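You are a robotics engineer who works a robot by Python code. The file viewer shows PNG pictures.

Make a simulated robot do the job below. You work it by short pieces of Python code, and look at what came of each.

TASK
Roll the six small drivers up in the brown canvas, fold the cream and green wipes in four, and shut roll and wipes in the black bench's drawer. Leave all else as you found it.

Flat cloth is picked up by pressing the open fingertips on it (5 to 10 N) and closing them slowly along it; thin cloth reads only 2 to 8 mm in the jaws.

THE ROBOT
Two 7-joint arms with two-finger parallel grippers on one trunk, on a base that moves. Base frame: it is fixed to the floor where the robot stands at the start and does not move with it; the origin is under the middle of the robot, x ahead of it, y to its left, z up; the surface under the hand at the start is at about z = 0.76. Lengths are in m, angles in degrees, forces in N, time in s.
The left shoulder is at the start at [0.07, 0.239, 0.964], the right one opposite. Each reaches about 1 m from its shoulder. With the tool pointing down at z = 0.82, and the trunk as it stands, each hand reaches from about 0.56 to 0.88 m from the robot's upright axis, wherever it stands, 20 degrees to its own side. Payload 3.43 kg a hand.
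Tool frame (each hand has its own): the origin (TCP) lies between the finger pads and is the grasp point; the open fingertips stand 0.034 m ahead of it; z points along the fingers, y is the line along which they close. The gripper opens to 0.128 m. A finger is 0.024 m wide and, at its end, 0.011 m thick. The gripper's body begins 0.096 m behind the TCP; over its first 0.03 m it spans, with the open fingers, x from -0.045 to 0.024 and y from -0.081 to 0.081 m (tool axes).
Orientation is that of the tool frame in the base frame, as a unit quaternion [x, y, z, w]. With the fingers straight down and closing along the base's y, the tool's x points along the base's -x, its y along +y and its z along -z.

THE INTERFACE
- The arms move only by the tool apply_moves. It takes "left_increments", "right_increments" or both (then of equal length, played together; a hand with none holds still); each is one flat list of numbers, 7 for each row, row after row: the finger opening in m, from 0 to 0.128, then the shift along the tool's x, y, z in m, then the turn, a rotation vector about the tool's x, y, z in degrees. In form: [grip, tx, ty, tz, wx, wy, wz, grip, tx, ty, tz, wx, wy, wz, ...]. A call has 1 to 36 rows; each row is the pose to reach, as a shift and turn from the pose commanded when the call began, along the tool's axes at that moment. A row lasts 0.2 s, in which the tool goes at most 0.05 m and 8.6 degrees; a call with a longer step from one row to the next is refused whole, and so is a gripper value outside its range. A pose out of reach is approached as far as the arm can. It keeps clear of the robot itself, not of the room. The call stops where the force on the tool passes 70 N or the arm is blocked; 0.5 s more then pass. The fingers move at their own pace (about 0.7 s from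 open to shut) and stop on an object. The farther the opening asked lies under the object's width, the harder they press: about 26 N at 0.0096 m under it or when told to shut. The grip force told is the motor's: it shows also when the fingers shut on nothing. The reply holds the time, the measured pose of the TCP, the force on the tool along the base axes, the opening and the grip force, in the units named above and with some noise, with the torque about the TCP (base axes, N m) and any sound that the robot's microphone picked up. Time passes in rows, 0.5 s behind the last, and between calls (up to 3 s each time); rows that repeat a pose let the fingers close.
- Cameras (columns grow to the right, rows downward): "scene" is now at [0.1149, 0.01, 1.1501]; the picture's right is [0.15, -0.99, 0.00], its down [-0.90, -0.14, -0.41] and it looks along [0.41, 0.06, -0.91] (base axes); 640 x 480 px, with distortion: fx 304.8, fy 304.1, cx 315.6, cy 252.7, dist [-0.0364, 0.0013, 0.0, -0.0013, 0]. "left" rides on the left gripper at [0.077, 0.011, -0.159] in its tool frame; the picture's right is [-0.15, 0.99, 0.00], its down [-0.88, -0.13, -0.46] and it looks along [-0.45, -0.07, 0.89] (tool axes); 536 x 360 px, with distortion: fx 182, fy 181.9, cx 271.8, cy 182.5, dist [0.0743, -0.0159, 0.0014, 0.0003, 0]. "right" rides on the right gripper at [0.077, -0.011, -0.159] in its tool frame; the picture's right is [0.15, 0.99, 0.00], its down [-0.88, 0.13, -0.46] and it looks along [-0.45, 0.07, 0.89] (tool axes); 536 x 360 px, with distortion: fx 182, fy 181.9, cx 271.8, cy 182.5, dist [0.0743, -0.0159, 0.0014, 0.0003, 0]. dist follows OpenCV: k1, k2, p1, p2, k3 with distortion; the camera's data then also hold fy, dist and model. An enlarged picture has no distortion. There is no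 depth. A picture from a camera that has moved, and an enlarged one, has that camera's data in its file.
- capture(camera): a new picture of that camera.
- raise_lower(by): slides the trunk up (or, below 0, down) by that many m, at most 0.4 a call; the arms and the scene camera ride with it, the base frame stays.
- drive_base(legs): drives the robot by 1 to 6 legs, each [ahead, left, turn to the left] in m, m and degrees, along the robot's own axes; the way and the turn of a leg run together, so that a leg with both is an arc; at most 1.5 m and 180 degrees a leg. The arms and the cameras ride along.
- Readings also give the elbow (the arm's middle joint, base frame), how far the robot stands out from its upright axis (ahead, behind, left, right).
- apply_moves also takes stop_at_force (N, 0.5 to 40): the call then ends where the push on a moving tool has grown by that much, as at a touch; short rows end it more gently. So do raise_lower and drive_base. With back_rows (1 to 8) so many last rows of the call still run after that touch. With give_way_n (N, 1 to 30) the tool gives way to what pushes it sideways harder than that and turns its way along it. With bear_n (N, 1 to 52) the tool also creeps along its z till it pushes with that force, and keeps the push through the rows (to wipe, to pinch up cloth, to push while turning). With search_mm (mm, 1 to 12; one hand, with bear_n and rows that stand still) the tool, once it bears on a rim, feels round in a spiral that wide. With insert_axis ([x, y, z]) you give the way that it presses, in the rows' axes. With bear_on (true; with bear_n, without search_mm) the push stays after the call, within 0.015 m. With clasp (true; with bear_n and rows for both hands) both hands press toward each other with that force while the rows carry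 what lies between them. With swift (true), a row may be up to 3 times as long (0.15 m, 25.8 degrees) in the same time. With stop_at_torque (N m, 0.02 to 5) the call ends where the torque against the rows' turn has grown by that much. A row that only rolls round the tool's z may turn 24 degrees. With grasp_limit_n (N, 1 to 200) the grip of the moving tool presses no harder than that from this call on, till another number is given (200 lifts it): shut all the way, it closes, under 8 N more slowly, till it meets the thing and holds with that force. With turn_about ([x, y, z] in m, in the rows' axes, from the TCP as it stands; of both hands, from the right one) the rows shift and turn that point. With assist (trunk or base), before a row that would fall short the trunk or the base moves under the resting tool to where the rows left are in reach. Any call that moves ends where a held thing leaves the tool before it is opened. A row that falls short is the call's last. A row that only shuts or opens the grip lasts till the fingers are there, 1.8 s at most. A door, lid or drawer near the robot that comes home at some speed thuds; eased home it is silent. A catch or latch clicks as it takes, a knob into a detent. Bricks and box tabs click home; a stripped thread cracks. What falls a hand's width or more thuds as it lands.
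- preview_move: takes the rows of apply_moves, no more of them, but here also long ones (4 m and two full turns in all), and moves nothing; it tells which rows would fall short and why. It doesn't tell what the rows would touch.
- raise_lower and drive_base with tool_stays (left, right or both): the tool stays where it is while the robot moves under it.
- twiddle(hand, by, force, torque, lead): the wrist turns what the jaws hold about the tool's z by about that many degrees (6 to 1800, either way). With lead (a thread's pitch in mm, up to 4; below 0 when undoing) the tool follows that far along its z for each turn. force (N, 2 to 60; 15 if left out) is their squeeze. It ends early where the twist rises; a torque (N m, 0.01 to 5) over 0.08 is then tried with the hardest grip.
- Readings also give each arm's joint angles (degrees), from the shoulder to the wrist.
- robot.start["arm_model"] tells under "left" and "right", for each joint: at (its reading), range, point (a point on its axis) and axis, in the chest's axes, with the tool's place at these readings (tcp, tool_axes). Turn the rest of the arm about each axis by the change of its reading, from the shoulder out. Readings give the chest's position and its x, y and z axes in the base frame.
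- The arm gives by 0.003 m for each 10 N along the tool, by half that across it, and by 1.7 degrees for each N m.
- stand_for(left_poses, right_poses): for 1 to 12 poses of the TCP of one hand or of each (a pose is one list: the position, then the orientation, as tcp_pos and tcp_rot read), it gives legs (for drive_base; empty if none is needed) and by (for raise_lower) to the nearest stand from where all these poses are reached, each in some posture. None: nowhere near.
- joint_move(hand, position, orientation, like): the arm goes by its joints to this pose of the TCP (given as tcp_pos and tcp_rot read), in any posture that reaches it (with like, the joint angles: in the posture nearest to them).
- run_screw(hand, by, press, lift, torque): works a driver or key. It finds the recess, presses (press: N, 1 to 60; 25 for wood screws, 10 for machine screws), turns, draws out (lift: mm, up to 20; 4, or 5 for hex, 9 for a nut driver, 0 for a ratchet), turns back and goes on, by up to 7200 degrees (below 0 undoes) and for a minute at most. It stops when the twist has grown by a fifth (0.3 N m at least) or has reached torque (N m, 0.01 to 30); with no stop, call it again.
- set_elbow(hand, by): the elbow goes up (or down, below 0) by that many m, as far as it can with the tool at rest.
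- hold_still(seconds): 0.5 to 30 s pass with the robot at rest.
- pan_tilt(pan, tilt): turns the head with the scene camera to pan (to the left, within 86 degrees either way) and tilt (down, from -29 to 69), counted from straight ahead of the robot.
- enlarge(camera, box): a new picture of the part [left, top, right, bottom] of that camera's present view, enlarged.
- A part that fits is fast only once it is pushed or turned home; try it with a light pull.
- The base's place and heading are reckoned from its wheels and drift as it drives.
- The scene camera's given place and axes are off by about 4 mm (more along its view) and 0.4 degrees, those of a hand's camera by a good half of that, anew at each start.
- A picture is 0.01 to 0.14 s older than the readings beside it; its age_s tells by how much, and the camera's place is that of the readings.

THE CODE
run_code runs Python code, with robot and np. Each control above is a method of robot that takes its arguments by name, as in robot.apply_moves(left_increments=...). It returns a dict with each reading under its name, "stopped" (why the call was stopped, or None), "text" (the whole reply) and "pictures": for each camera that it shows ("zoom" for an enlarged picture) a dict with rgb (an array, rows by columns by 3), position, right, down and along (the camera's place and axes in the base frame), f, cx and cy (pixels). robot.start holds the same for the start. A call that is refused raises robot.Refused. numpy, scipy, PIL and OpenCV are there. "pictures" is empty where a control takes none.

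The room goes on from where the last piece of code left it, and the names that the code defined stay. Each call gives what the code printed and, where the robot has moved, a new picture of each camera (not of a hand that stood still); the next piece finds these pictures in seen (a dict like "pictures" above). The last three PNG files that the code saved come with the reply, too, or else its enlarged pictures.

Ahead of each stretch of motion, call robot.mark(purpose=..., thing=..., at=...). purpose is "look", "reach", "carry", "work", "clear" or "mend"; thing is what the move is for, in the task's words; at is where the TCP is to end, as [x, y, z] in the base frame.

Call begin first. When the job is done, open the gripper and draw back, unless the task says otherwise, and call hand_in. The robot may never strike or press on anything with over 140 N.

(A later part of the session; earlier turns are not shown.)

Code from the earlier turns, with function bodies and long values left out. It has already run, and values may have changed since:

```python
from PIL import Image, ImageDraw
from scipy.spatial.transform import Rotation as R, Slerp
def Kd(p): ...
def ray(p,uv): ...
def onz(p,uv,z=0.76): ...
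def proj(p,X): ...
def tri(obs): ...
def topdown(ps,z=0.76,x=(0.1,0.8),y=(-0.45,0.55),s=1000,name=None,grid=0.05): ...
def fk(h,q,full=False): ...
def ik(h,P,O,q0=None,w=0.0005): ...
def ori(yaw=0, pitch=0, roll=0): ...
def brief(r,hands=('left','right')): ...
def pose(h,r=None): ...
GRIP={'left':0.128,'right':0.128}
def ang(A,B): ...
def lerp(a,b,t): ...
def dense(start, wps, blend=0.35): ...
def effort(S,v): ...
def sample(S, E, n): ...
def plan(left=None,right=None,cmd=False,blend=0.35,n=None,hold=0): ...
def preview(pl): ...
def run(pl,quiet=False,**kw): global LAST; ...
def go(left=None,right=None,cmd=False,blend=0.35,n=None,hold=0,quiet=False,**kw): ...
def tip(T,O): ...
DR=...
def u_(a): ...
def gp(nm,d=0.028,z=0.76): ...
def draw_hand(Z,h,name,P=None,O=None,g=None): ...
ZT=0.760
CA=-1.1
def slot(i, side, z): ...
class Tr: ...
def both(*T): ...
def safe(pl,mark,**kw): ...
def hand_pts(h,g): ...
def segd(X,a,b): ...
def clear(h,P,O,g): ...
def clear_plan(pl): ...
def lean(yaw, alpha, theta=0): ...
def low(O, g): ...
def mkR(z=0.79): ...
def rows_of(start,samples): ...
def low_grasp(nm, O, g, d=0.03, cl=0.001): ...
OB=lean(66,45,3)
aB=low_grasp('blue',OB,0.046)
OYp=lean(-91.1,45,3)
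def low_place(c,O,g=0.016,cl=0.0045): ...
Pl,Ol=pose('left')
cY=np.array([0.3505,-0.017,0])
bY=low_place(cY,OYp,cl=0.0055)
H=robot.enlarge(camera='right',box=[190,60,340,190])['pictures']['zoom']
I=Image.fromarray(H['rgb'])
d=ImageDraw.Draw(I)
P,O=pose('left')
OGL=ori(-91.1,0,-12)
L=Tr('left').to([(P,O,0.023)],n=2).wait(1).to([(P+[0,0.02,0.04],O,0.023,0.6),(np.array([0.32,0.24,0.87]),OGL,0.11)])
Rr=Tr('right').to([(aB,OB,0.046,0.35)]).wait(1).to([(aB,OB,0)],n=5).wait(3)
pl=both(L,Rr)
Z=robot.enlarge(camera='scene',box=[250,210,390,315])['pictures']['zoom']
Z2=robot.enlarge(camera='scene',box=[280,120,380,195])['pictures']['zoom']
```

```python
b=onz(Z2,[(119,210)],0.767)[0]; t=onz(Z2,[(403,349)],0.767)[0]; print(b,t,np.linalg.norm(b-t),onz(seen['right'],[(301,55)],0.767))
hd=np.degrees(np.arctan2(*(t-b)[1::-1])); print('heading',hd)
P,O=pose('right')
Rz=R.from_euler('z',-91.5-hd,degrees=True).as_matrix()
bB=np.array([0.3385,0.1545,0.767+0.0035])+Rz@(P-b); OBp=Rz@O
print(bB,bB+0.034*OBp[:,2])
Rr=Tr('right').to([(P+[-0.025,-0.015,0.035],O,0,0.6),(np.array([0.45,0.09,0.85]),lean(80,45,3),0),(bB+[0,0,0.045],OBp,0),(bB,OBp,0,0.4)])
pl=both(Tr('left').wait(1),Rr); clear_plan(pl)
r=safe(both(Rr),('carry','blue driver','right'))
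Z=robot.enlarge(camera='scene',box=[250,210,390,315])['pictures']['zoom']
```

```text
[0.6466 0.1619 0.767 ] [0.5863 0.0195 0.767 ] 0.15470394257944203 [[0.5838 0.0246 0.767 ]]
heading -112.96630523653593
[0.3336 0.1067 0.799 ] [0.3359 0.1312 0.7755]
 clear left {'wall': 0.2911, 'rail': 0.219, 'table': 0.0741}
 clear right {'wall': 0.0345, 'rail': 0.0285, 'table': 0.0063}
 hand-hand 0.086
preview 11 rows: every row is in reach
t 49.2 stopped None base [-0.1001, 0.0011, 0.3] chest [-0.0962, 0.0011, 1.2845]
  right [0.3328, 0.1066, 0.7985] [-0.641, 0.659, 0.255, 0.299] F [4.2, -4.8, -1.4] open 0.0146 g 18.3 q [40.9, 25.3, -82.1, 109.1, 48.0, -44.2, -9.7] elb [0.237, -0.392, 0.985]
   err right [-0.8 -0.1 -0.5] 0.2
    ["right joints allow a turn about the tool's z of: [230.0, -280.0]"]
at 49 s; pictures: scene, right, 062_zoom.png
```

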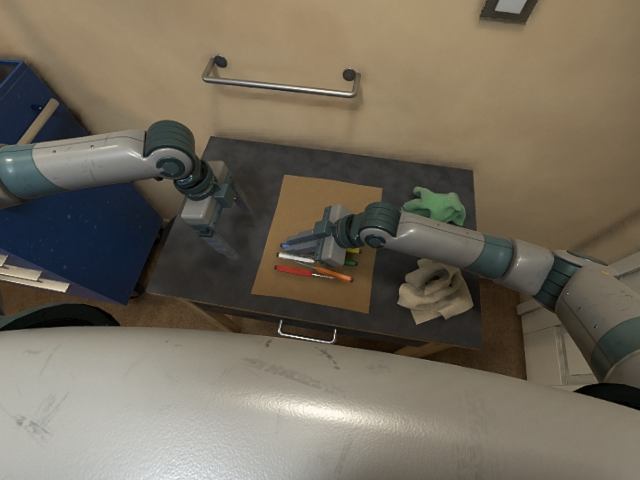

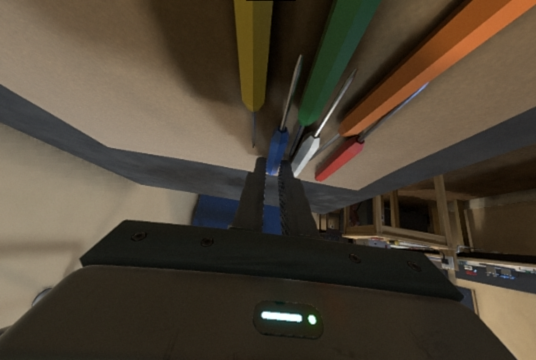

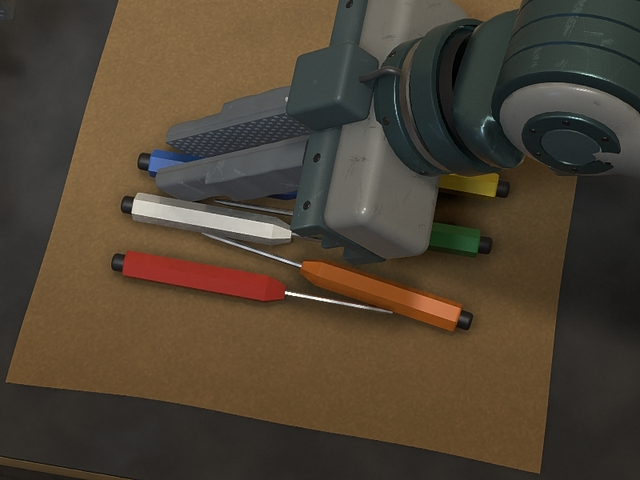

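```python
def OLh(pitch=0,out=10,yaw=CA): return R.from_euler('z',yaw,degrees=True).as_matrix()@R.from_euler('y',-pitch,degrees=True).as_matrix()@ori(-90,0,-out)
def ORh(pitch=0,out=10,yaw=CA): return R.from_euler('z',yaw,degrees=True).as_matrix()@R.from_euler('y',-pitch,degrees=True).as_matrix()@ori(90,0,out)
def at(x,y,zlow,O,g): return tip([x,y,zlow+low(O,g)],O)
P,O=pose('right'); GRIP['right']=0.012
ol,or_=OLh(),ORh()
Rr=Tr('right').to([(P,O,0.021)],n=2).wait(1).to([(P+[0,-0.02,0.04],O,0.021,0.6),(at(0.315,-0.003,0.82,or_,0.114),or_,0.114),(at(0.315,-0.003,0.764,or_,0.114),or_,0.114,0.5)])
L=Tr('left').until(len(Rr.sm)-8).to([(at(0.313,0.107,0.815,ol,0.114),ol,0.114),(at(0.313,0.107,0.764,ol,0.114),ol,0.114,0.5)],n=8)
pl=both(L,Rr); clear_plan(pl)
r=safe(pl,('reach','six small drivers','right'))
Z=robot.enlarge(camera='scene',box=[250,210,390,315])['pictures']['zoom']
```

```text
clear left {'wall': 0.2909, 'rail': 0.2188, 'table': 0.004}
 clear right {'wall': 0.2952, 'rail': 0.2275, 'table': 0.004}
 hand-hand 0.076
preview 13 rows: every row is in reach
t 52.9 stopped None base [-0.1001, 0.0011, 0.3] chest [-0.0957, 0.0005, 1.2839]
  left [0.3126, 0.1127, 0.7991] [0.71, 0.698, -0.062, 0.063] F [-1.9, 1.1, -1.2] open 0.1126 g 0.1 q [47.9, 38.8, -82.9, 122.8, 53.3, -80.6, -9.5] elb [0.234, 0.483, 1.05]
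  right [0.3157, -0.0091, 0.7991] [-0.699, 0.71, 0.062, 0.062] F [3.9, -4.4, 0.3] open 0.1142 g 0.0 q [54.0, 24.8, -90.3, 116.7, 53.2, -80.7, 2.7] elb [0.296, -0.389, 1.047]
   err left [-0.5 -0.2 -0.5] 0.3
   err right [ 0.8 -0.2 -0.5] 0.2
    ["left joints allow a turn about the tool's z of: [200.0, -220.0]", "right joints allow a turn about the tool's z of: [210.0, -210.0]"]
at 53 s; pictures: scene, right, left, 066_zoom.png
```

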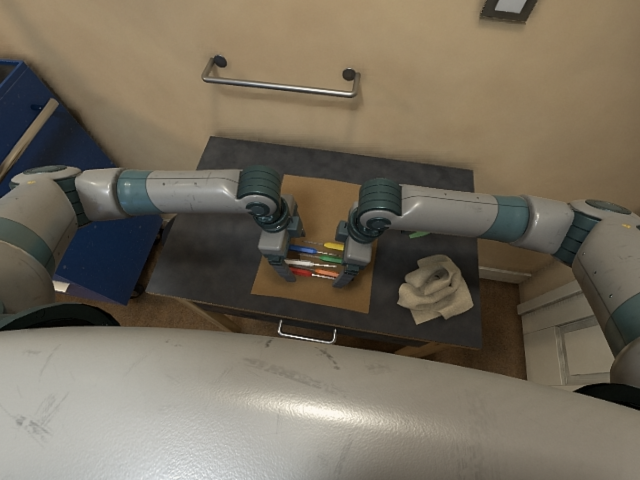

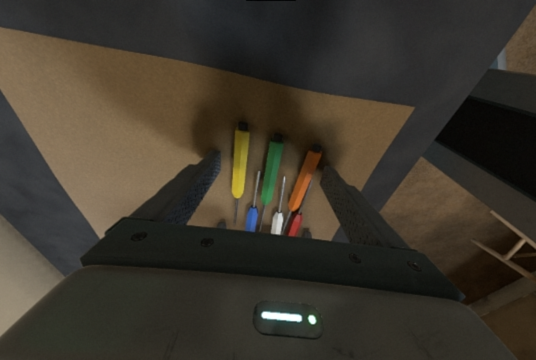

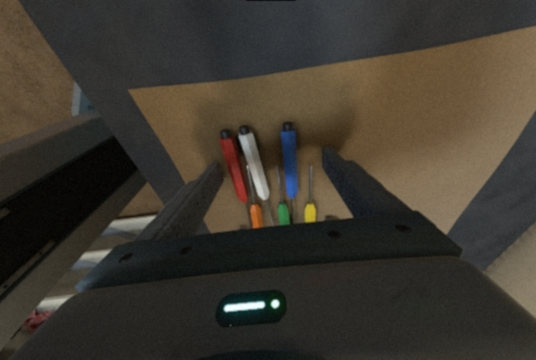

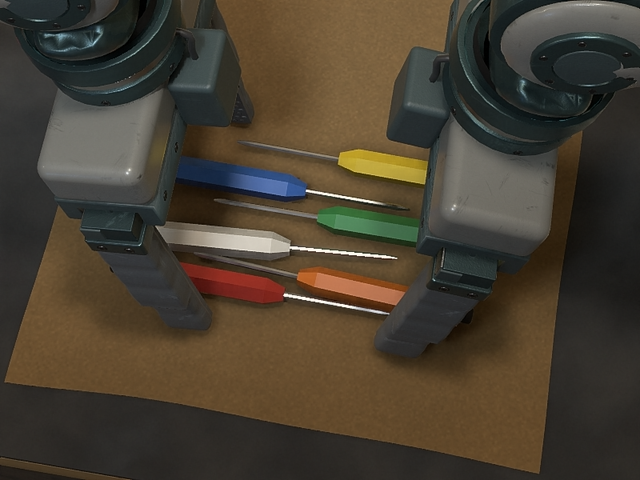

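```python
L=Tr('left').to([(at(0.3155,0.105,0.7642,ol,0.058),ol,0.058)],n=7).wait(1)
Rr=Tr('right').to([(at(0.3195,-0.001,0.7642,or_,0.058),or_,0.058)],n=7).wait(1)
r=safe(both(L,Rr),('work','six small drivers','right'),grasp_limit_n=10)
Z=robot.enlarge(camera='scene',box=[250,210,390,315])['pictures']['zoom']
topdown(Z,z=0.762,x=(0.18,0.40),y=(-0.1,0.21),s=3000,name='a.png',grid=0.02)
```

```text
preview 8 rows: every row is in reach
t 56.2 stopped None base [-0.1001, 0.0011, 0.3] chest [-0.0958, 0.0005, 1.2839]
  left [0.3165, 0.1117, 0.7998] [0.712, 0.697, -0.064, 0.061] F [-1.6, 0.9, -1.7] open 0.0578 g 0.1 q [48.3, 38.5, -82.7, 122.1, 54.2, -80.6, -10.2] elb [0.237, 0.481, 1.051]
  right [0.3196, -0.0068, 0.7999] [-0.699, 0.71, 0.061, 0.062] F [3.9, -4.3, -0.4] open 0.0581 g 0.0 q [54.2, 24.4, -90.1, 116.0, 53.6, -80.8, 2.4] elb [0.298, -0.386, 1.048]
   err left [0.9 0.8 0. ] 0.2
   err right [0.2 0.1 0.1] 0.2
    ["left joints allow a turn about the tool's z of: [200.0, -210.0]", "right joints allow a turn about the tool's z of: [210.0, -210.0]"]
at 56 s; pictures: scene, right, left, a.png
```

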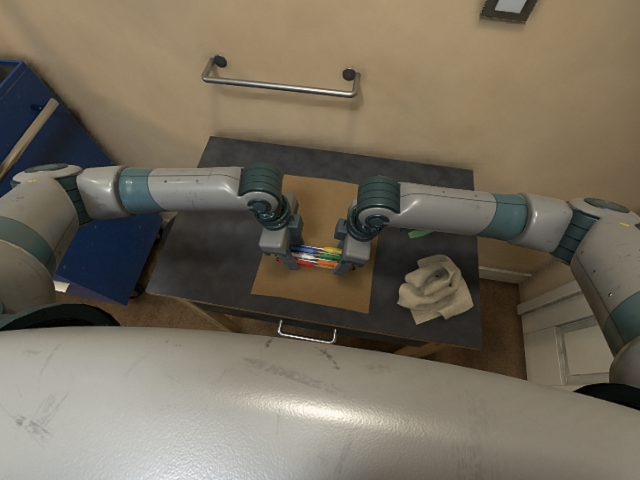

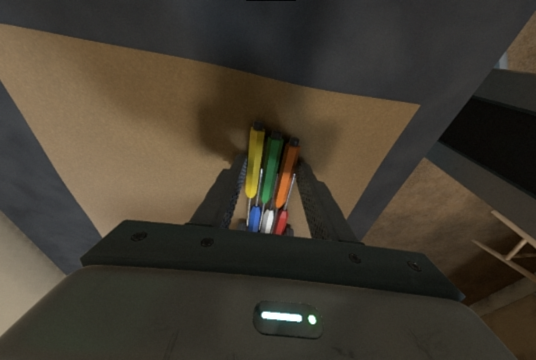

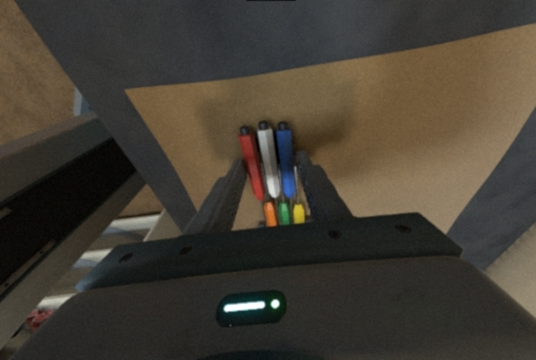

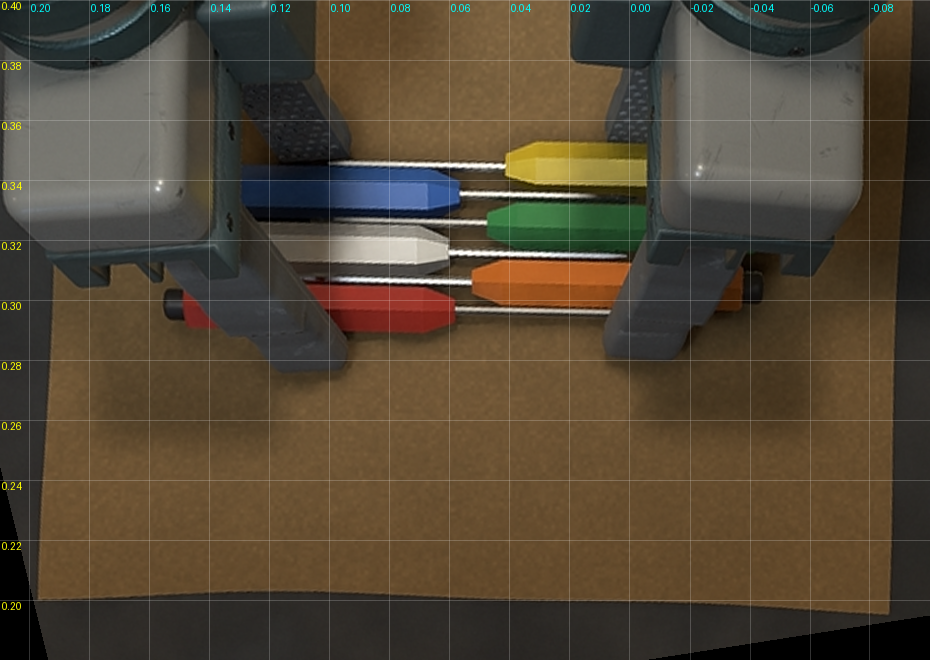

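```python
ov,orv=OLh(0,0),ORh(0,0)
g0=0.032
xL=0.203+0.007+g0/2; xR=0.2005+0.007+g0/2
Pl,_=pose('left'); Pr,_=pose('right')
L=Tr('left').to([(Pl,ol,0.066)],n=1).to([(Pl+[0,0.004,0.035],ol,0.066,0.7),(at(xL+0.01,0.132,0.80,ov,g0),ov,g0),(at(xL,0.135,0.7635,ov,g0),ov,g0,0.5)])
Rr=Tr('right').to([(Pr,or_,0.066)],n=1).to([(Pr+[0,-0.004,0.035],or_,0.066,0.7),(at(xR+0.01,-0.022,0.80,orv,g0),orv,g0),(at(xR,-0.025,0.7635,orv,g0),orv,g0,0.5)])
pl=both(L,Rr); clear_plan(pl)
r=safe(pl,('reach','brown canvas','left'),grasp_limit_n=200)
HL=robot.enlarge(camera='left',box=[195,90,355,210])['pictures']['zoom']
HR=robot.enlarge(camera='right',box=[195,90,355,210])['pictures']['zoom']
```

```text
clear left {'wall': 0.3066, 'rail': 0.2337, 'table': 0.0035}
 clear right {'wall': 0.304, 'rail': 0.2302, 'table': 0.0035}
 hand-hand 0.036
preview 7 rows: every row is in reach
t 58.1 stopped None base [-0.1001, 0.0011, 0.3] chest [-0.0963, 0.0006, 1.2839]
  left [0.2259, 0.135, 0.7973] [0.714, 0.7, 0.002, 0.0] F [-1.6, 1.5, -1.4] open 0.0321 g 0.0 q [45.1, 37.0, -89.7, 133.7, 45.1, -95.2, 3.2] elb [0.225, 0.472, 1.029]
  right [0.2236, -0.025, 0.7974] [-0.698, 0.716, -0.001, 0.003] F [3.9, -3.9, 0.1] open 0.0327 g 0.0 q [51.2, 20.3, -96.8, 126.3, 48.3, -95.6, 17.7] elb [0.29, -0.357, 1.023]
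   err left [-0.1  0.  -0.2] 0.2
   err right [ 0.1  0.  -0.1] 0.5
    ["left joints allow a turn about the tool's z of: [210.0, -190.0]", "right joints allow a turn about the tool's z of: [170.0, -230.0]"]
at 58 s; pictures: scene, right, left, 074_zoom.png, 075_zoom.png
```

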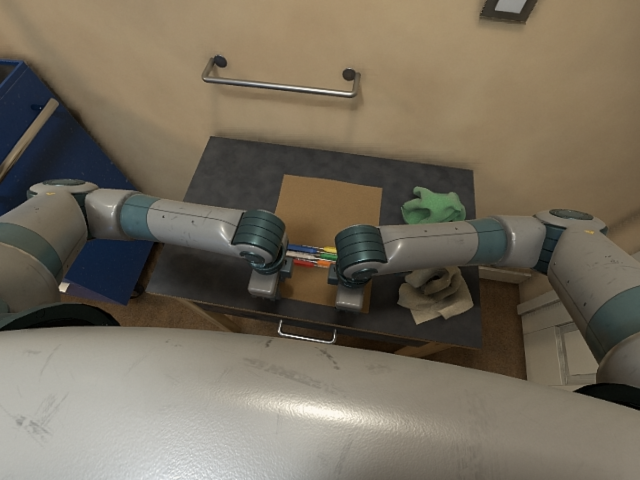

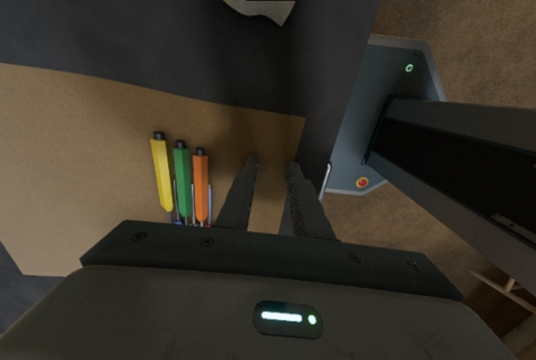

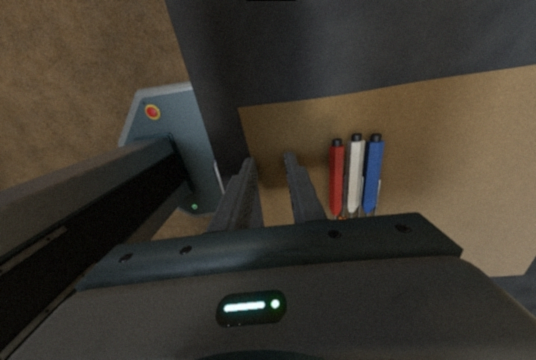

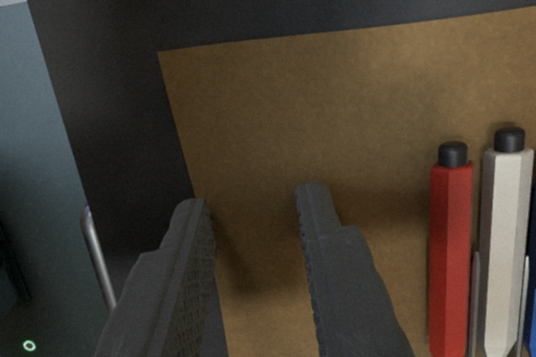

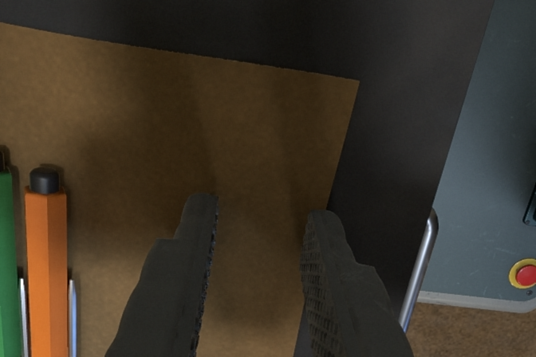

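```python
def pinch_tr(h,shift=(0,0,0),n=8,pre=4,post=2):
    T=Tr(h); P,O,g=T.st
    return T.wait(pre).to([(P+np.array(shift),O,0.0)],n=n).wait(post)
robot.mark(purpose='work',thing='brown canvas',at=[0.239,0.135,0.795])
r=run(both(pinch_tr('left',(0.013,0,0)),pinch_tr('right',(0.013,0,0))),bear_n=7)
HL=robot.enlarge(camera='left',box=[195,90,355,210])['pictures']['zoom']
HR=robot.enlarge(camera='right',box=[195,90,355,210])['pictures']['zoom']
```

```text
t 61.2 stopped None base [-0.1001, 0.0011, 0.3] chest [-0.0984, 0.0003, 1.284]
  left [0.2361, 0.1347, 0.7955] [0.714, 0.7, -0.002, -0.002] F [-7.9, 0.8, 9.2] open 0.0019 g 14.6 q [45.7, 37.1, -88.9, 131.7, 46.7, -93.9, 1.6] elb [0.228, 0.472, 1.032]
  right [0.2343, -0.0245, 0.7954] [-0.7, 0.714, 0.002, 0.001] F [-0.3, -3.9, 5.6] open 0.0019 g 18.7 q [51.8, 20.6, -96.2, 124.5, 49.4, -94.3, 15.4] elb [0.293, -0.359, 1.027]
   err left [-2.8 -0.3 -1.8] 0.5
   err right [-2.3  0.5 -2. ] 0.5
    ["left joints allow a turn about the tool's z of: [210.0, -190.0]", "right joints allow a turn about the tool's z of: [180.0, -230.0]"]
at 61 s; pictures: scene, right, left, 078_zoom.png, 079_zoom.png
```

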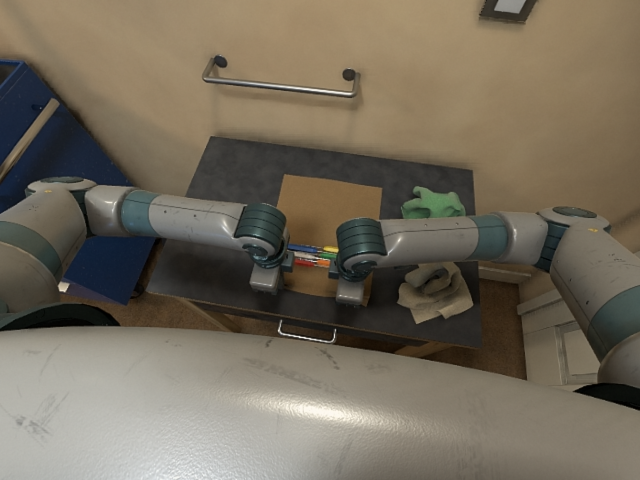

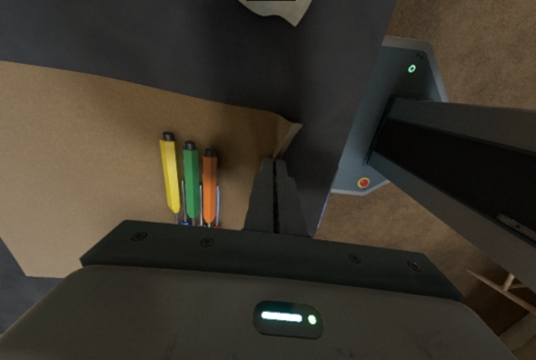

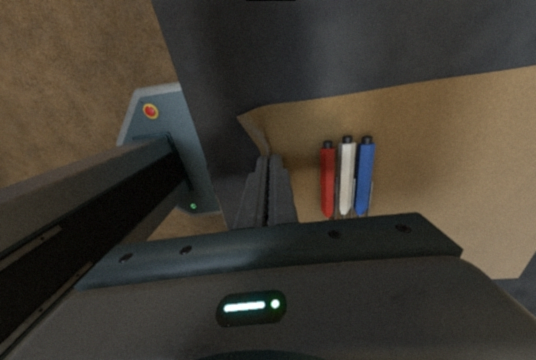

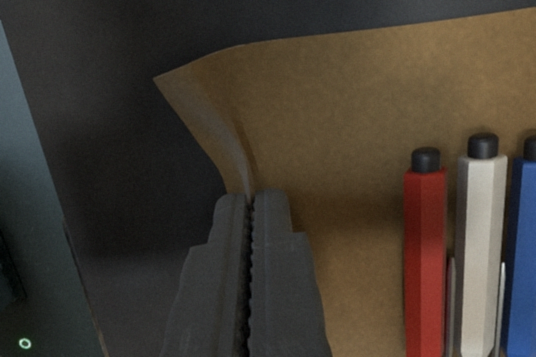

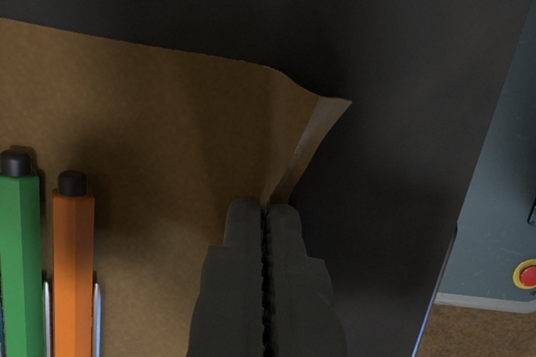

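```python
def arc(h,y,dx=0):
    F=OLh if h=='left' else ORh
    pts=[(0.245,0.783,0),(0.258,0.797,-3),(0.2875,0.808,-8),(0.313,0.800,-12),(0.324,0.788,-15)]
    return Tr(h).to([(tip([x+dx,y,z],F(p,0)),F(p,0),0,0.4) for x,z,p in pts],blend=0.5)
pl=both(arc('left',0.134),arc('right',-0.0245,-0.001))
r=safe(pl,('work','brown canvas','left'))
def looks(box=(175,70,375,220),sc=(240,190,400,310)):
    global HL,HR,ZS
    HL=robot.enlarge(camera='left',box=list(box))['pictures']['zoom']
    HR=robot.enlarge(camera='right',box=list(box))['pictures']['zoom']
    ZS=robot.enlarge(camera='scene',box=list(sc))['pictures']['zoom']
looks()
```

```text
preview 8 rows: every row is in reach
t 63.3 stopped None base [-0.1001, 0.0011, 0.3] chest [-0.095, 0.0004, 1.2839]
  left [0.3353, 0.134, 0.8188] [0.708, 0.695, -0.087, -0.094] F [-1.8, 0.9, -1.7] open 0.0019 g 15.0 q [54.3, 33.4, -81.1, 110.7, 72.2, -94.0, -15.7] elb [0.277, 0.449, 1.069]
  right [0.3339, -0.0248, 0.8196] [-0.693, 0.709, 0.09, -0.091] F [3.8, -3.1, 0.5] open 0.0019 g 18.5 q [58.1, 20.3, -86.4, 104.4, 73.6, -91.3, -5.2] elb [0.322, -0.357, 1.068]
   err left [ 2.5  0.2 -2. ] 0.5
   err right [ 2.1 -0.1 -1.2] 0.4
    ["left joints allow a turn about the tool's z of: [160.0, -190.0]", "right joints allow a turn about the tool's z of: [190.0, -170.0]"]
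at 63 s; pictures: scene, right, left, 083_zoom.png, 084_zoom.png, 085_zoom.png
```

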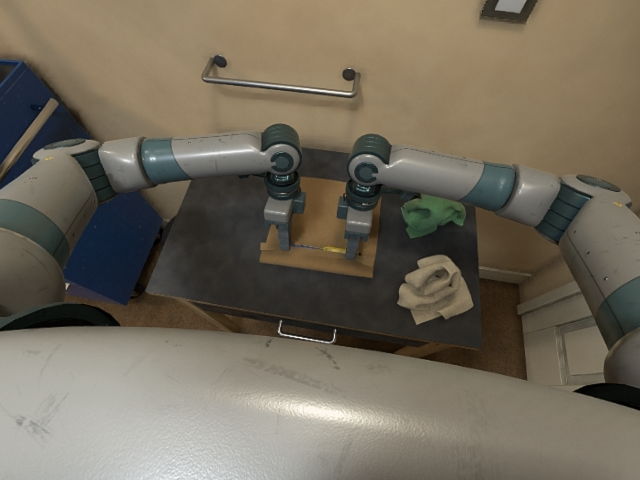

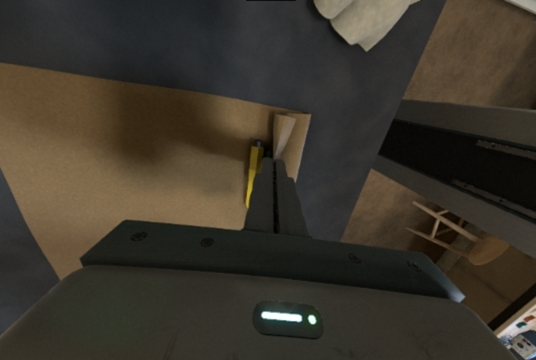

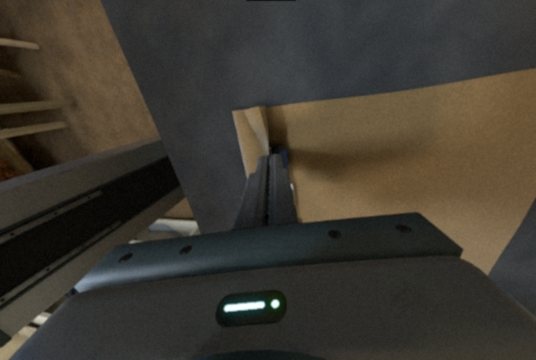

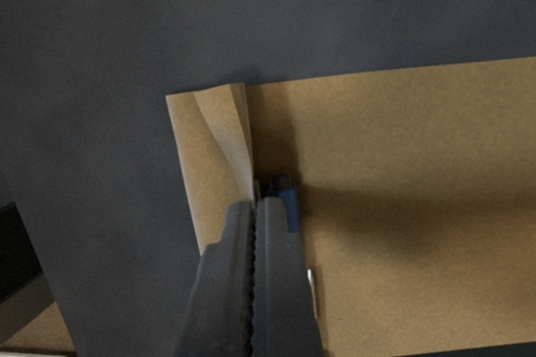

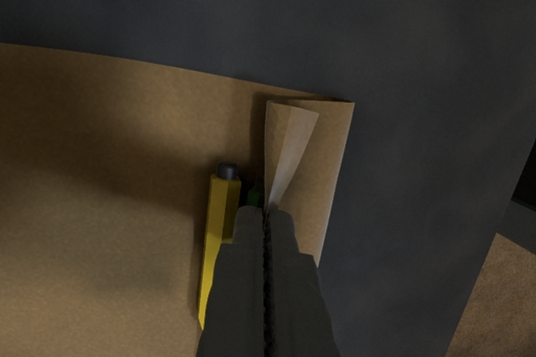

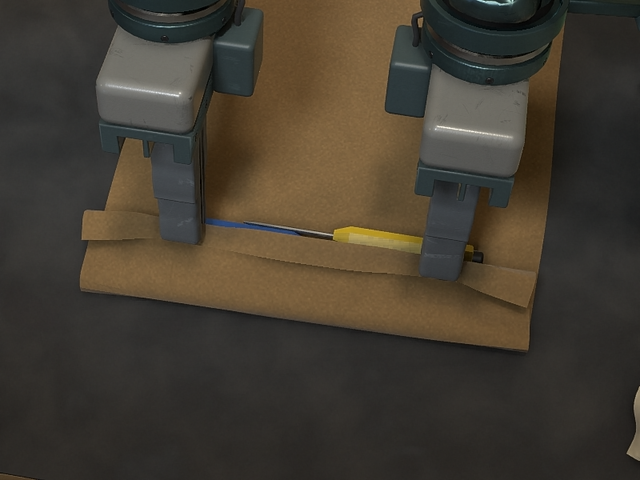

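```python
print('rear fold',onz(ZS,[(80,290),(300,317),(528,349)],0.768))
print('front line',onz(ZS,[(83,211),(300,236),(535,273)],0.79))
print('corner L',tri([(ZS,(82,240)),(HL,(195,92))]),tri([(ZS,(84,210)),(HL,(230,85))]))
print('corner R',tri([(ZS,(529,308)),(HR,(319,113))]),tri([(ZS,(536,273)),(HR,(289,110))]))
def lay(h,y,dx=0):
    F=OLh if h=='left' else ORh
    T=Tr(h).to([(tip([0.338+dx,y,0.792],F(-35,0)),F(-35,0),0,0.7),(tip([0.346+dx,y,0.789],F(-50,0)),F(-50,0),0,0.7)],blend=0.5)
    return T
pl=both(lay('left',0.134),lay('right',-0.0245,0.001)); clear_plan(pl)
r=safe(pl,('work','brown canvas','left'))
if r: looks()
```

```text
rear fold [[ 0.2807  0.1926  0.768 ]
 [ 0.2842  0.0534  0.768 ]
 [ 0.2851 -0.0882  0.768 ]]
front line [[ 0.3249  0.1973  0.79  ]
 [ 0.3289  0.0604  0.79  ]
 [ 0.3265 -0.0855  0.79  ]]
corner L (array([0.308 , 0.1954, 0.7834]), array([0.0002, 0.0002])) (array([0.326 , 0.1968, 0.7896]), array([0.0003, 0.0003]))
corner R (array([ 0.3056, -0.0808,  0.7863]), array([0.0036, 0.0036])) (array([ 0.3236, -0.082 ,  0.7988]), array([0.003, 0.003]))
 clear left {'wall': 0.0792, 'rail': 0.0123, 'table': 0.0206}
 clear right {'wall': 0.0782, 'rail': 0.0211, 'table': 0.0206}
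 hand-hand 0.037
preview 8 rows: every row is in reach
t 65.4 stopped None base [-0.1001, 0.0011, 0.3] chest [-0.0941, 0.0004, 1.2834]
  left [0.3722, 0.1339, 0.8106] [0.647, 0.635, -0.297, -0.3] F [0.2, 0.2, -2.5] open 0.0019 g 15.3 q [60.7, 20.6, -89.0, 69.0, 104.8, -104.9, -40.5] elb [0.329, 0.36, 1.082]
  right [0.3728, -0.0251, 0.8103] [-0.634, 0.648, 0.3, -0.295] F [5.5, -3.0, 0.7] open 0.0019 g 18.3 q [59.3, 9.2, -85.9, 61.5, 103.9, -104.1, -34.2] elb [0.34, -0.275, 1.067]
   err left [ 0.2  0.4 -0.3] 0.2
   err right [-0.2 -0.1 -0.6] 0.3
    ["left joints allow a turn about the tool's z of: [130.0, -220.0]", "right joints allow a turn about the tool's z of: [210.0, -130.0]"]
at 66 s; pictures: scene, right, left, 089_zoom.png, 090_zoom.png, 091_zoom.png
```

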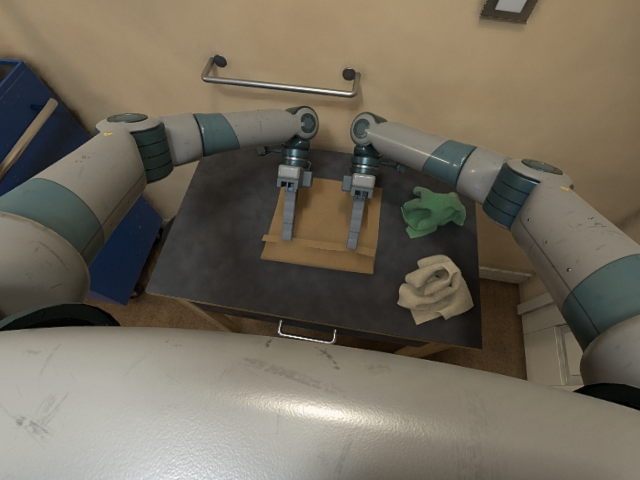

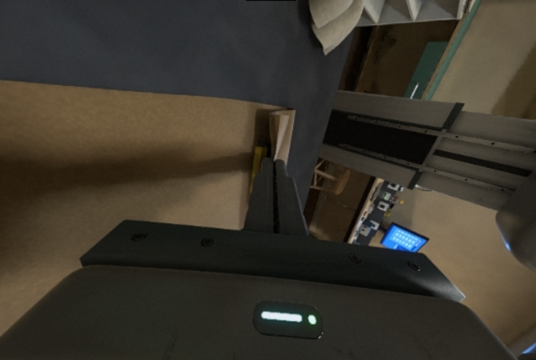

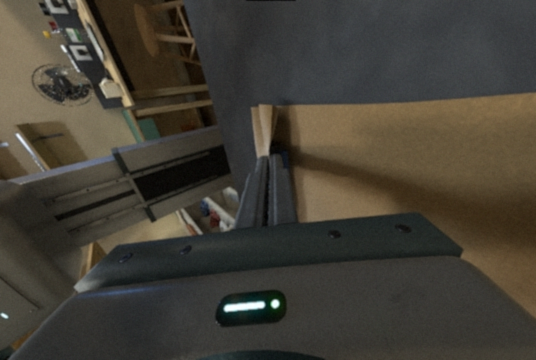

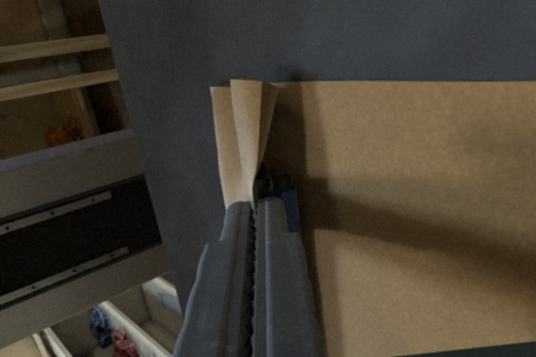

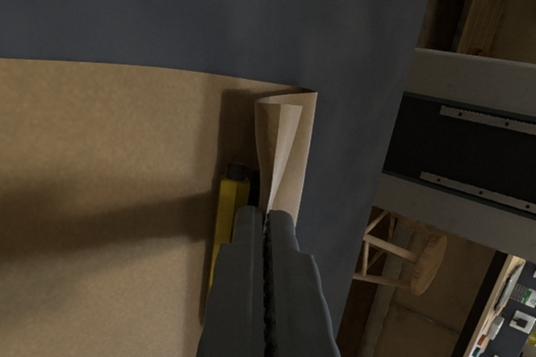

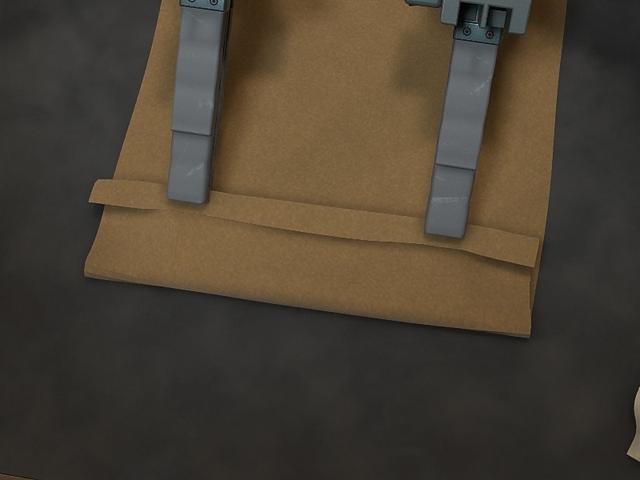

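```python
def ftip(h,x,y,z,pitch,g,which,out=0):
    # TCP so that the inner tip edge of the front (+1) or rear (-1) finger is at x,y,z
    O=(OLh if h=='left' else ORh)(pitch,out); c=O[:,1]*np.sign(O[0,1])
    return (np.array([x,y,z])-which*c*g/2-0.034*O[:,2],O,g)
def rel(h,y,y2):
    T=Tr(h)
    T.to([ftip(h,0.347,y,0.789,-48,0.036,1)],n=3).wait(1)
    T.to([ftip(h,0.372,y,0.787,-35,0.05,1)+(0.6,),ftip(h,0.39,y,0.795,-15,0.08,1,4),ftip(h,0.378,y2,0.80,0,0.098,1,8)],blend=0.5)
    return T
pl=both(rel('left',0.134,0.118),rel('right',-0.0245,-0.01)); clear_plan(pl)
r=safe(pl,('work','brown canvas','left'))
if r: looks()
```

```text
clear left {'wall': 0.0849, 'rail': 0.0147, 'table': 0.0202}
 clear right {'wall': 0.0848, 'rail': 0.0238, 'table': 0.0201}
 hand-hand 0.039
preview 13 rows: every row is in reach
t 69.0 stopped None base [-0.1001, 0.0011, 0.3] chest [-0.0954, 0.0005, 1.2833]
  left [0.3292, 0.1236, 0.8333] [0.714, 0.697, -0.05, 0.047] F [-1.6, 1.3, -1.3] open 0.0983 g 0.0 q [59.3, 39.5, -90.4, 123.9, 59.9, -79.1, -6.2] elb [0.271, 0.487, 1.104]
  right [0.3296, -0.0145, 0.8338] [-0.701, 0.71, 0.053, 0.048] F [4.5, -4.4, -0.5] open 0.0977 g 0.0 q [60.3, 24.5, -91.5, 117.9, 59.2, -82.3, 4.5] elb [0.32, -0.387, 1.083]
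   err left [ 0.1 -0.1 -0.4] 0.4
   err right [ 0.7 -0.7  0.1] 0.6
    ["left joints allow a turn about the tool's z of: [190.0, -200.0]", "right joints allow a turn about the tool's z of: [190.0, -210.0]"]
at 69 s; pictures: scene, right, left, 095_zoom.png, 096_zoom.png, 097_zoom.png
```

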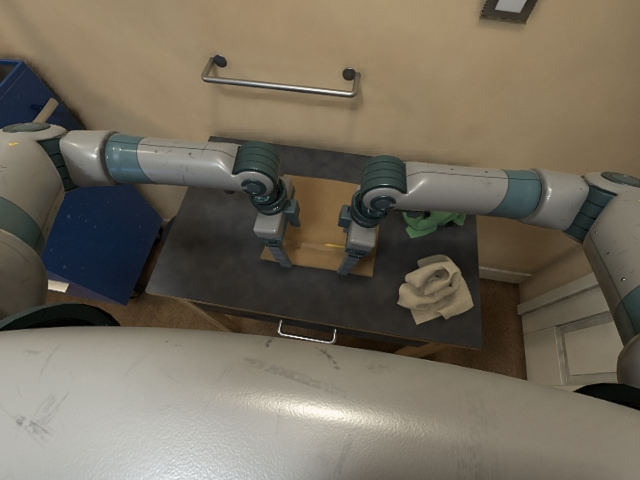

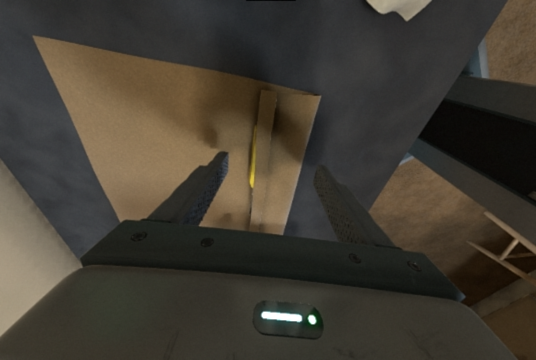

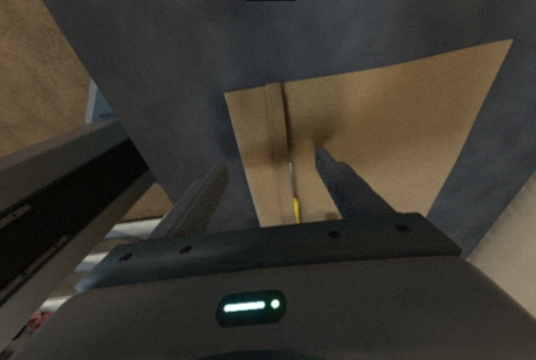

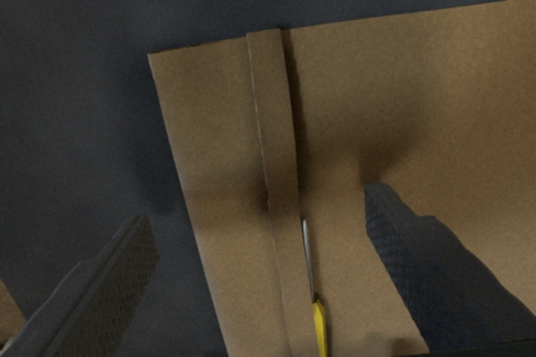

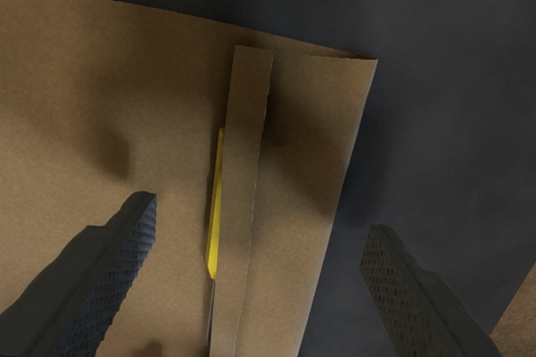

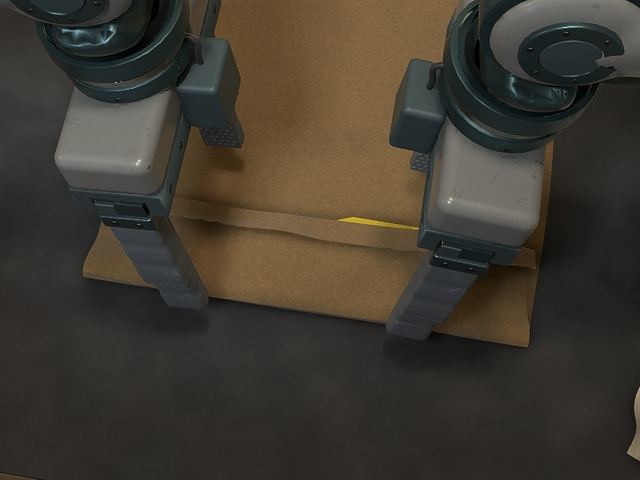

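```python
print('R edge corner',tri([(ZS,(536,270)),(HR,(272,50))]),'row1',tri([(ZS,(538,251)),(HR,(235,45))]),'fold',tri([(ZS,(528,346)),(HR,(378,59))]))
print('L fold',tri([(ZS,(84,277)),(HL,(149,54))]))
def line_tri(obs):
    # line roughly along y seen by several cameras: each gives a plane; returns x,z at given y
    N=[];b=[]
    for p,uv in obs:
        d=ray(p,uv); n=np.cross(d[0],d[1]); n/=np.linalg.norm(n); N.append(n); b.append(n@p['position'])
    return np.array(N),np.array(b)
def xz(obs,y):
    N,b=line_tri(obs); return np.linalg.lstsq(N[:,[0,2]],b-N[:,1]*y,rcond=None)[0]
print('hem edge mid',xz([(ZS,[(230,223),(380,248)]),(HL,[(275,250),(290,350)]),(HR,[(252,230),(240,330)])],0.055))
print('hem front',xz([(ZS,[(230,205),(380,226)]),(HL,[(303,250),(316,350)]),(HR,[(219,230),(212,330)])],0.055))
print('rear',xz([(ZS,[(230,300),(380,323)]),(HL,[(200,250),(227,350)]),(HR,[(322,250),(300,350)])],0.055))
print('yellow front',onz(ZS,[(345,218),(415,228)],0.773),onz(HR,[(219,130),(206,260)],0.769),onz(HL,[(304,222),(313,298)],0.769))
```

```text
R edge corner (array([ 0.3336, -0.0845,  0.7822]), array([0.0028, 0.0028])) row1 (array([ 0.3482, -0.0846,  0.7804]), array([0.0035, 0.0035])) fold (array([ 0.2873, -0.0852,  0.7697]), array([0.0027, 0.0027]))
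L fold (array([0.2921, 0.1937, 0.7618]), array([0.0001, 0.0001]))
hem edge mid [0.3322 0.784 ]
hem front [0.3485 0.779 ]
rear [0.2892 0.7653]
yellow front [[ 0.3536  0.0353  0.773 ]
 [ 0.3535 -0.0098  0.773 ]] [[ 0.3547 -0.042   0.769 ]
 [ 0.3563  0.0346  0.769 ]] [[0.351  0.0994 0.769 ]
 [0.3505 0.0452 0.769 ]]
at 69 s; pictures: none, as the robot has not moved
```

```python
def sweep(h,y):
    T=Tr(h); g=0.08
    T.to([ftip(h,0.312,y,0.795,0,g,-1),ftip(h,0.317,y,0.7785,0,g,-1)+(0.4,)])
    T.to([ftip(h,0.337,y,0.7785,0,g,-1)+(0.15,),ftip(h,0.346,y,0.785,0,g,-1)+(0.15,),ftip(h,0.358,y,0.787,0,g,-1)+(0.15,),ftip(h,0.370,y,0.784,0,g,-1)+(0.15,)],blend=0.4)
    return T
pl=both(sweep('left',0.13),sweep('right',-0.022)); clear_plan(pl)
r=safe(pl,('work','brown canvas','left'))
if r: looks(box=(200,60,420,225))
```

```text
clear left {'wall': 0.2136, 'rail': 0.141, 'table': 0.0185}
 clear right {'wall': 0.2133, 'rail': 0.1407, 'table': 0.0185}
 hand-hand 0.032
preview 11 rows: every row is in reach
t 71.6 stopped None base [-0.1001, 0.0011, 0.3] chest [-0.0949, 0.0005, 1.2835]
  left [0.4095, 0.1292, 0.8184] [0.713, 0.702, 0.001, 0.001] F [-2.2, 1.7, -1.8] open 0.0802 g 0.1 q [63.6, 33.1, -91.5, 109.0, 63.3, -82.4, -13.1] elb [0.306, 0.447, 1.115]
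  right [0.4094, -0.0229, 0.8187] [-0.7, 0.714, 0.001, 0.001] F [3.8, -3.9, 0.3] open 0.0797 g 0.0 q [63.9, 19.8, -91.9, 102.3, 63.4, -84.9, -4.6] elb [0.342, -0.353, 1.101]
   err left [-0.5 -0.   0.4] 0.3
   err right [-0.6 -0.1  0.7] 0.2
    ["left joints allow a turn about the tool's z of: [170.0, -210.0]", "right joints allow a turn about the tool's z of: [200.0, -180.0]"]
at 72 s; pictures: scene, right, left, 101_zoom.png, 102_zoom.png, 103_zoom.png
```

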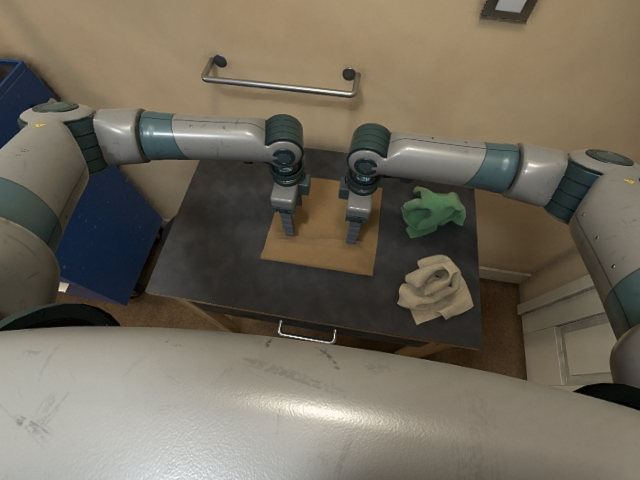

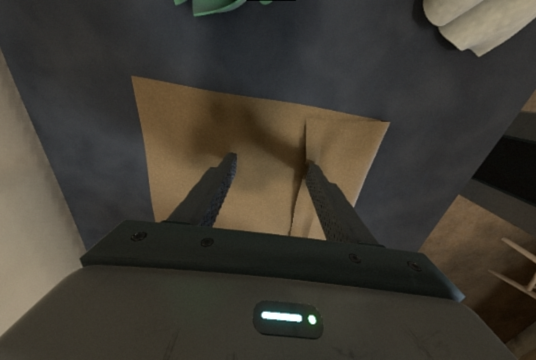

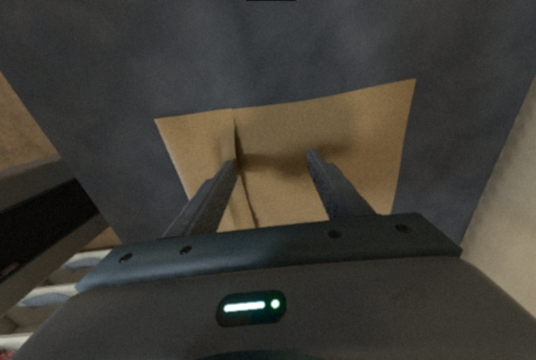

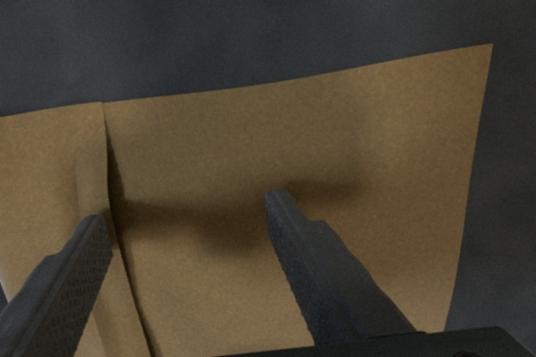

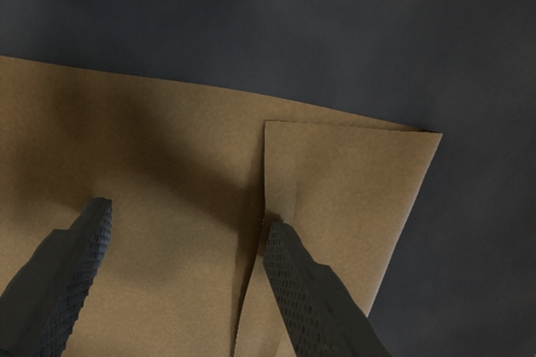

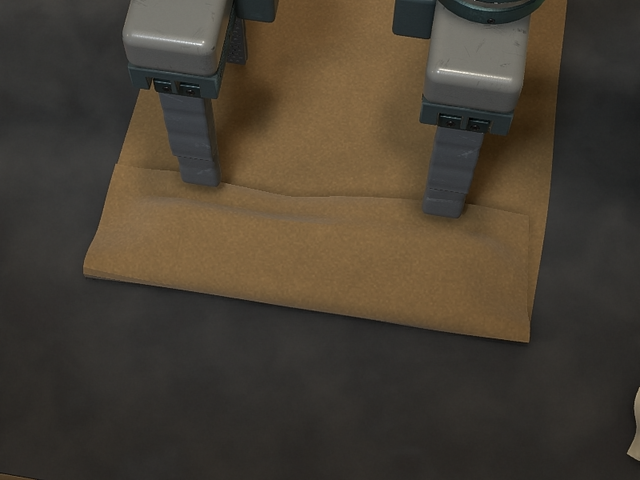

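```python
YL,YR=0.113,-0.005; OUT=12
def back(h,y0,y):
    return Tr(h).to([ftip(h,0.362,y0,0.80,0,0.085,-1,3)+(0.6,),ftip(h,0.283,y,0.80,0,0.09,-1,OUT)+(0.8,)])
pl=both(back('left',0.129,YL),back('right',-0.022,YR)); clear_plan(pl)
r=safe(pl,('work','brown canvas','left'))
looks()
def mid(h,x,y,z,pitch,g,out=None,e=0.0):
    O=(OLh if h=='left' else ORh)(pitch,OUT if out is None else out)
    return (np.array([x,y,z])-(0.034-e)*O[:,2],O,g)
for x,pt,z in ((0.30,-60,0.79),(0.30,-70,0.795),(0.27,-70,0.795),(0.27,-80,0.81)):
    pl=both(*[Tr(h).to([mid(h,x,y,z,pt,0.036)]) for h,y in (('left',YL),('right',YR))]); print(x,pt); clear_plan(pl); preview(pl)
```

```text
clear left {'wall': 0.2301, 'rail': 0.1552, 'table': 0.0375}
 clear right {'wall': 0.2311, 'rail': 0.156, 'table': 0.0375}
 hand-hand 0.067
preview 3 rows: every row is in reach
t 72.9 stopped None base [-0.1001, 0.0011, 0.3] chest [-0.0952, 0.0006, 1.2841]
  left [0.3287, 0.1194, 0.8331] [0.71, 0.696, -0.074, 0.075] F [-1.6, 0.7, -1.5] open 0.0902 g 0.1 q [57.6, 41.3, -89.0, 124.2, 59.7, -74.9, -8.0] elb [0.259, 0.498, 1.101]
  right [0.3284, -0.0124, 0.8326] [-0.695, 0.712, 0.069, 0.073] F [4.2, -3.8, -0.2] open 0.0907 g 0.1 q [58.9, 26.2, -90.9, 119.0, 57.3, -79.2, 4.4] elb [0.312, -0.398, 1.078]
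   err left [ 0.6  0.2 -0.2] 0.2
   err right [ 0.5  0.5 -0.7] 0.6
    ["left joints allow a turn about the tool's z of: [190.0, -210.0]", "right joints allow a turn about the tool's z of: [200.0, -210.0]"]
0.3 -60
 clear left {'wall': 0.1022, 'rail': 0.0522, 'table': 0.0024}
 clear right {'wall': 0.1044, 'rail': 0.0763, 'table': 0.0023}
 hand-hand 0.093
preview 9 rows: every row is in reach
0.3 -70
 clear left {'wall': 0.0828, 'rail': 0.0494, 'table': 0.0029}
 clear right {'wall': 0.085, 'rail': 0.0738, 'table': 0.0028}
 hand-hand 0.093
preview 10 rows: every row is in reach
0.27 -70
 clear left {'wall': 0.1128, 'rail': 0.0706, 'table': 0.0029}
 clear right {'wall': 0.115, 'rail': 0.0922, 'table': 0.0028}
 hand-hand 0.093
preview 10 rows: every row is in reach
0.27 -80
 clear left {'wall': 0.1009, 'rail': 0.0636, 'table': 0.0042}
 clear right {'wall': 0.103, 'rail': 0.086, 'table': 0.0042}
 hand-hand 0.093
preview 12 rows: every row is in reach
at 73 s; pictures: scene, right, left, 107_zoom.png, 108_zoom.png, 109_zoom.png
```

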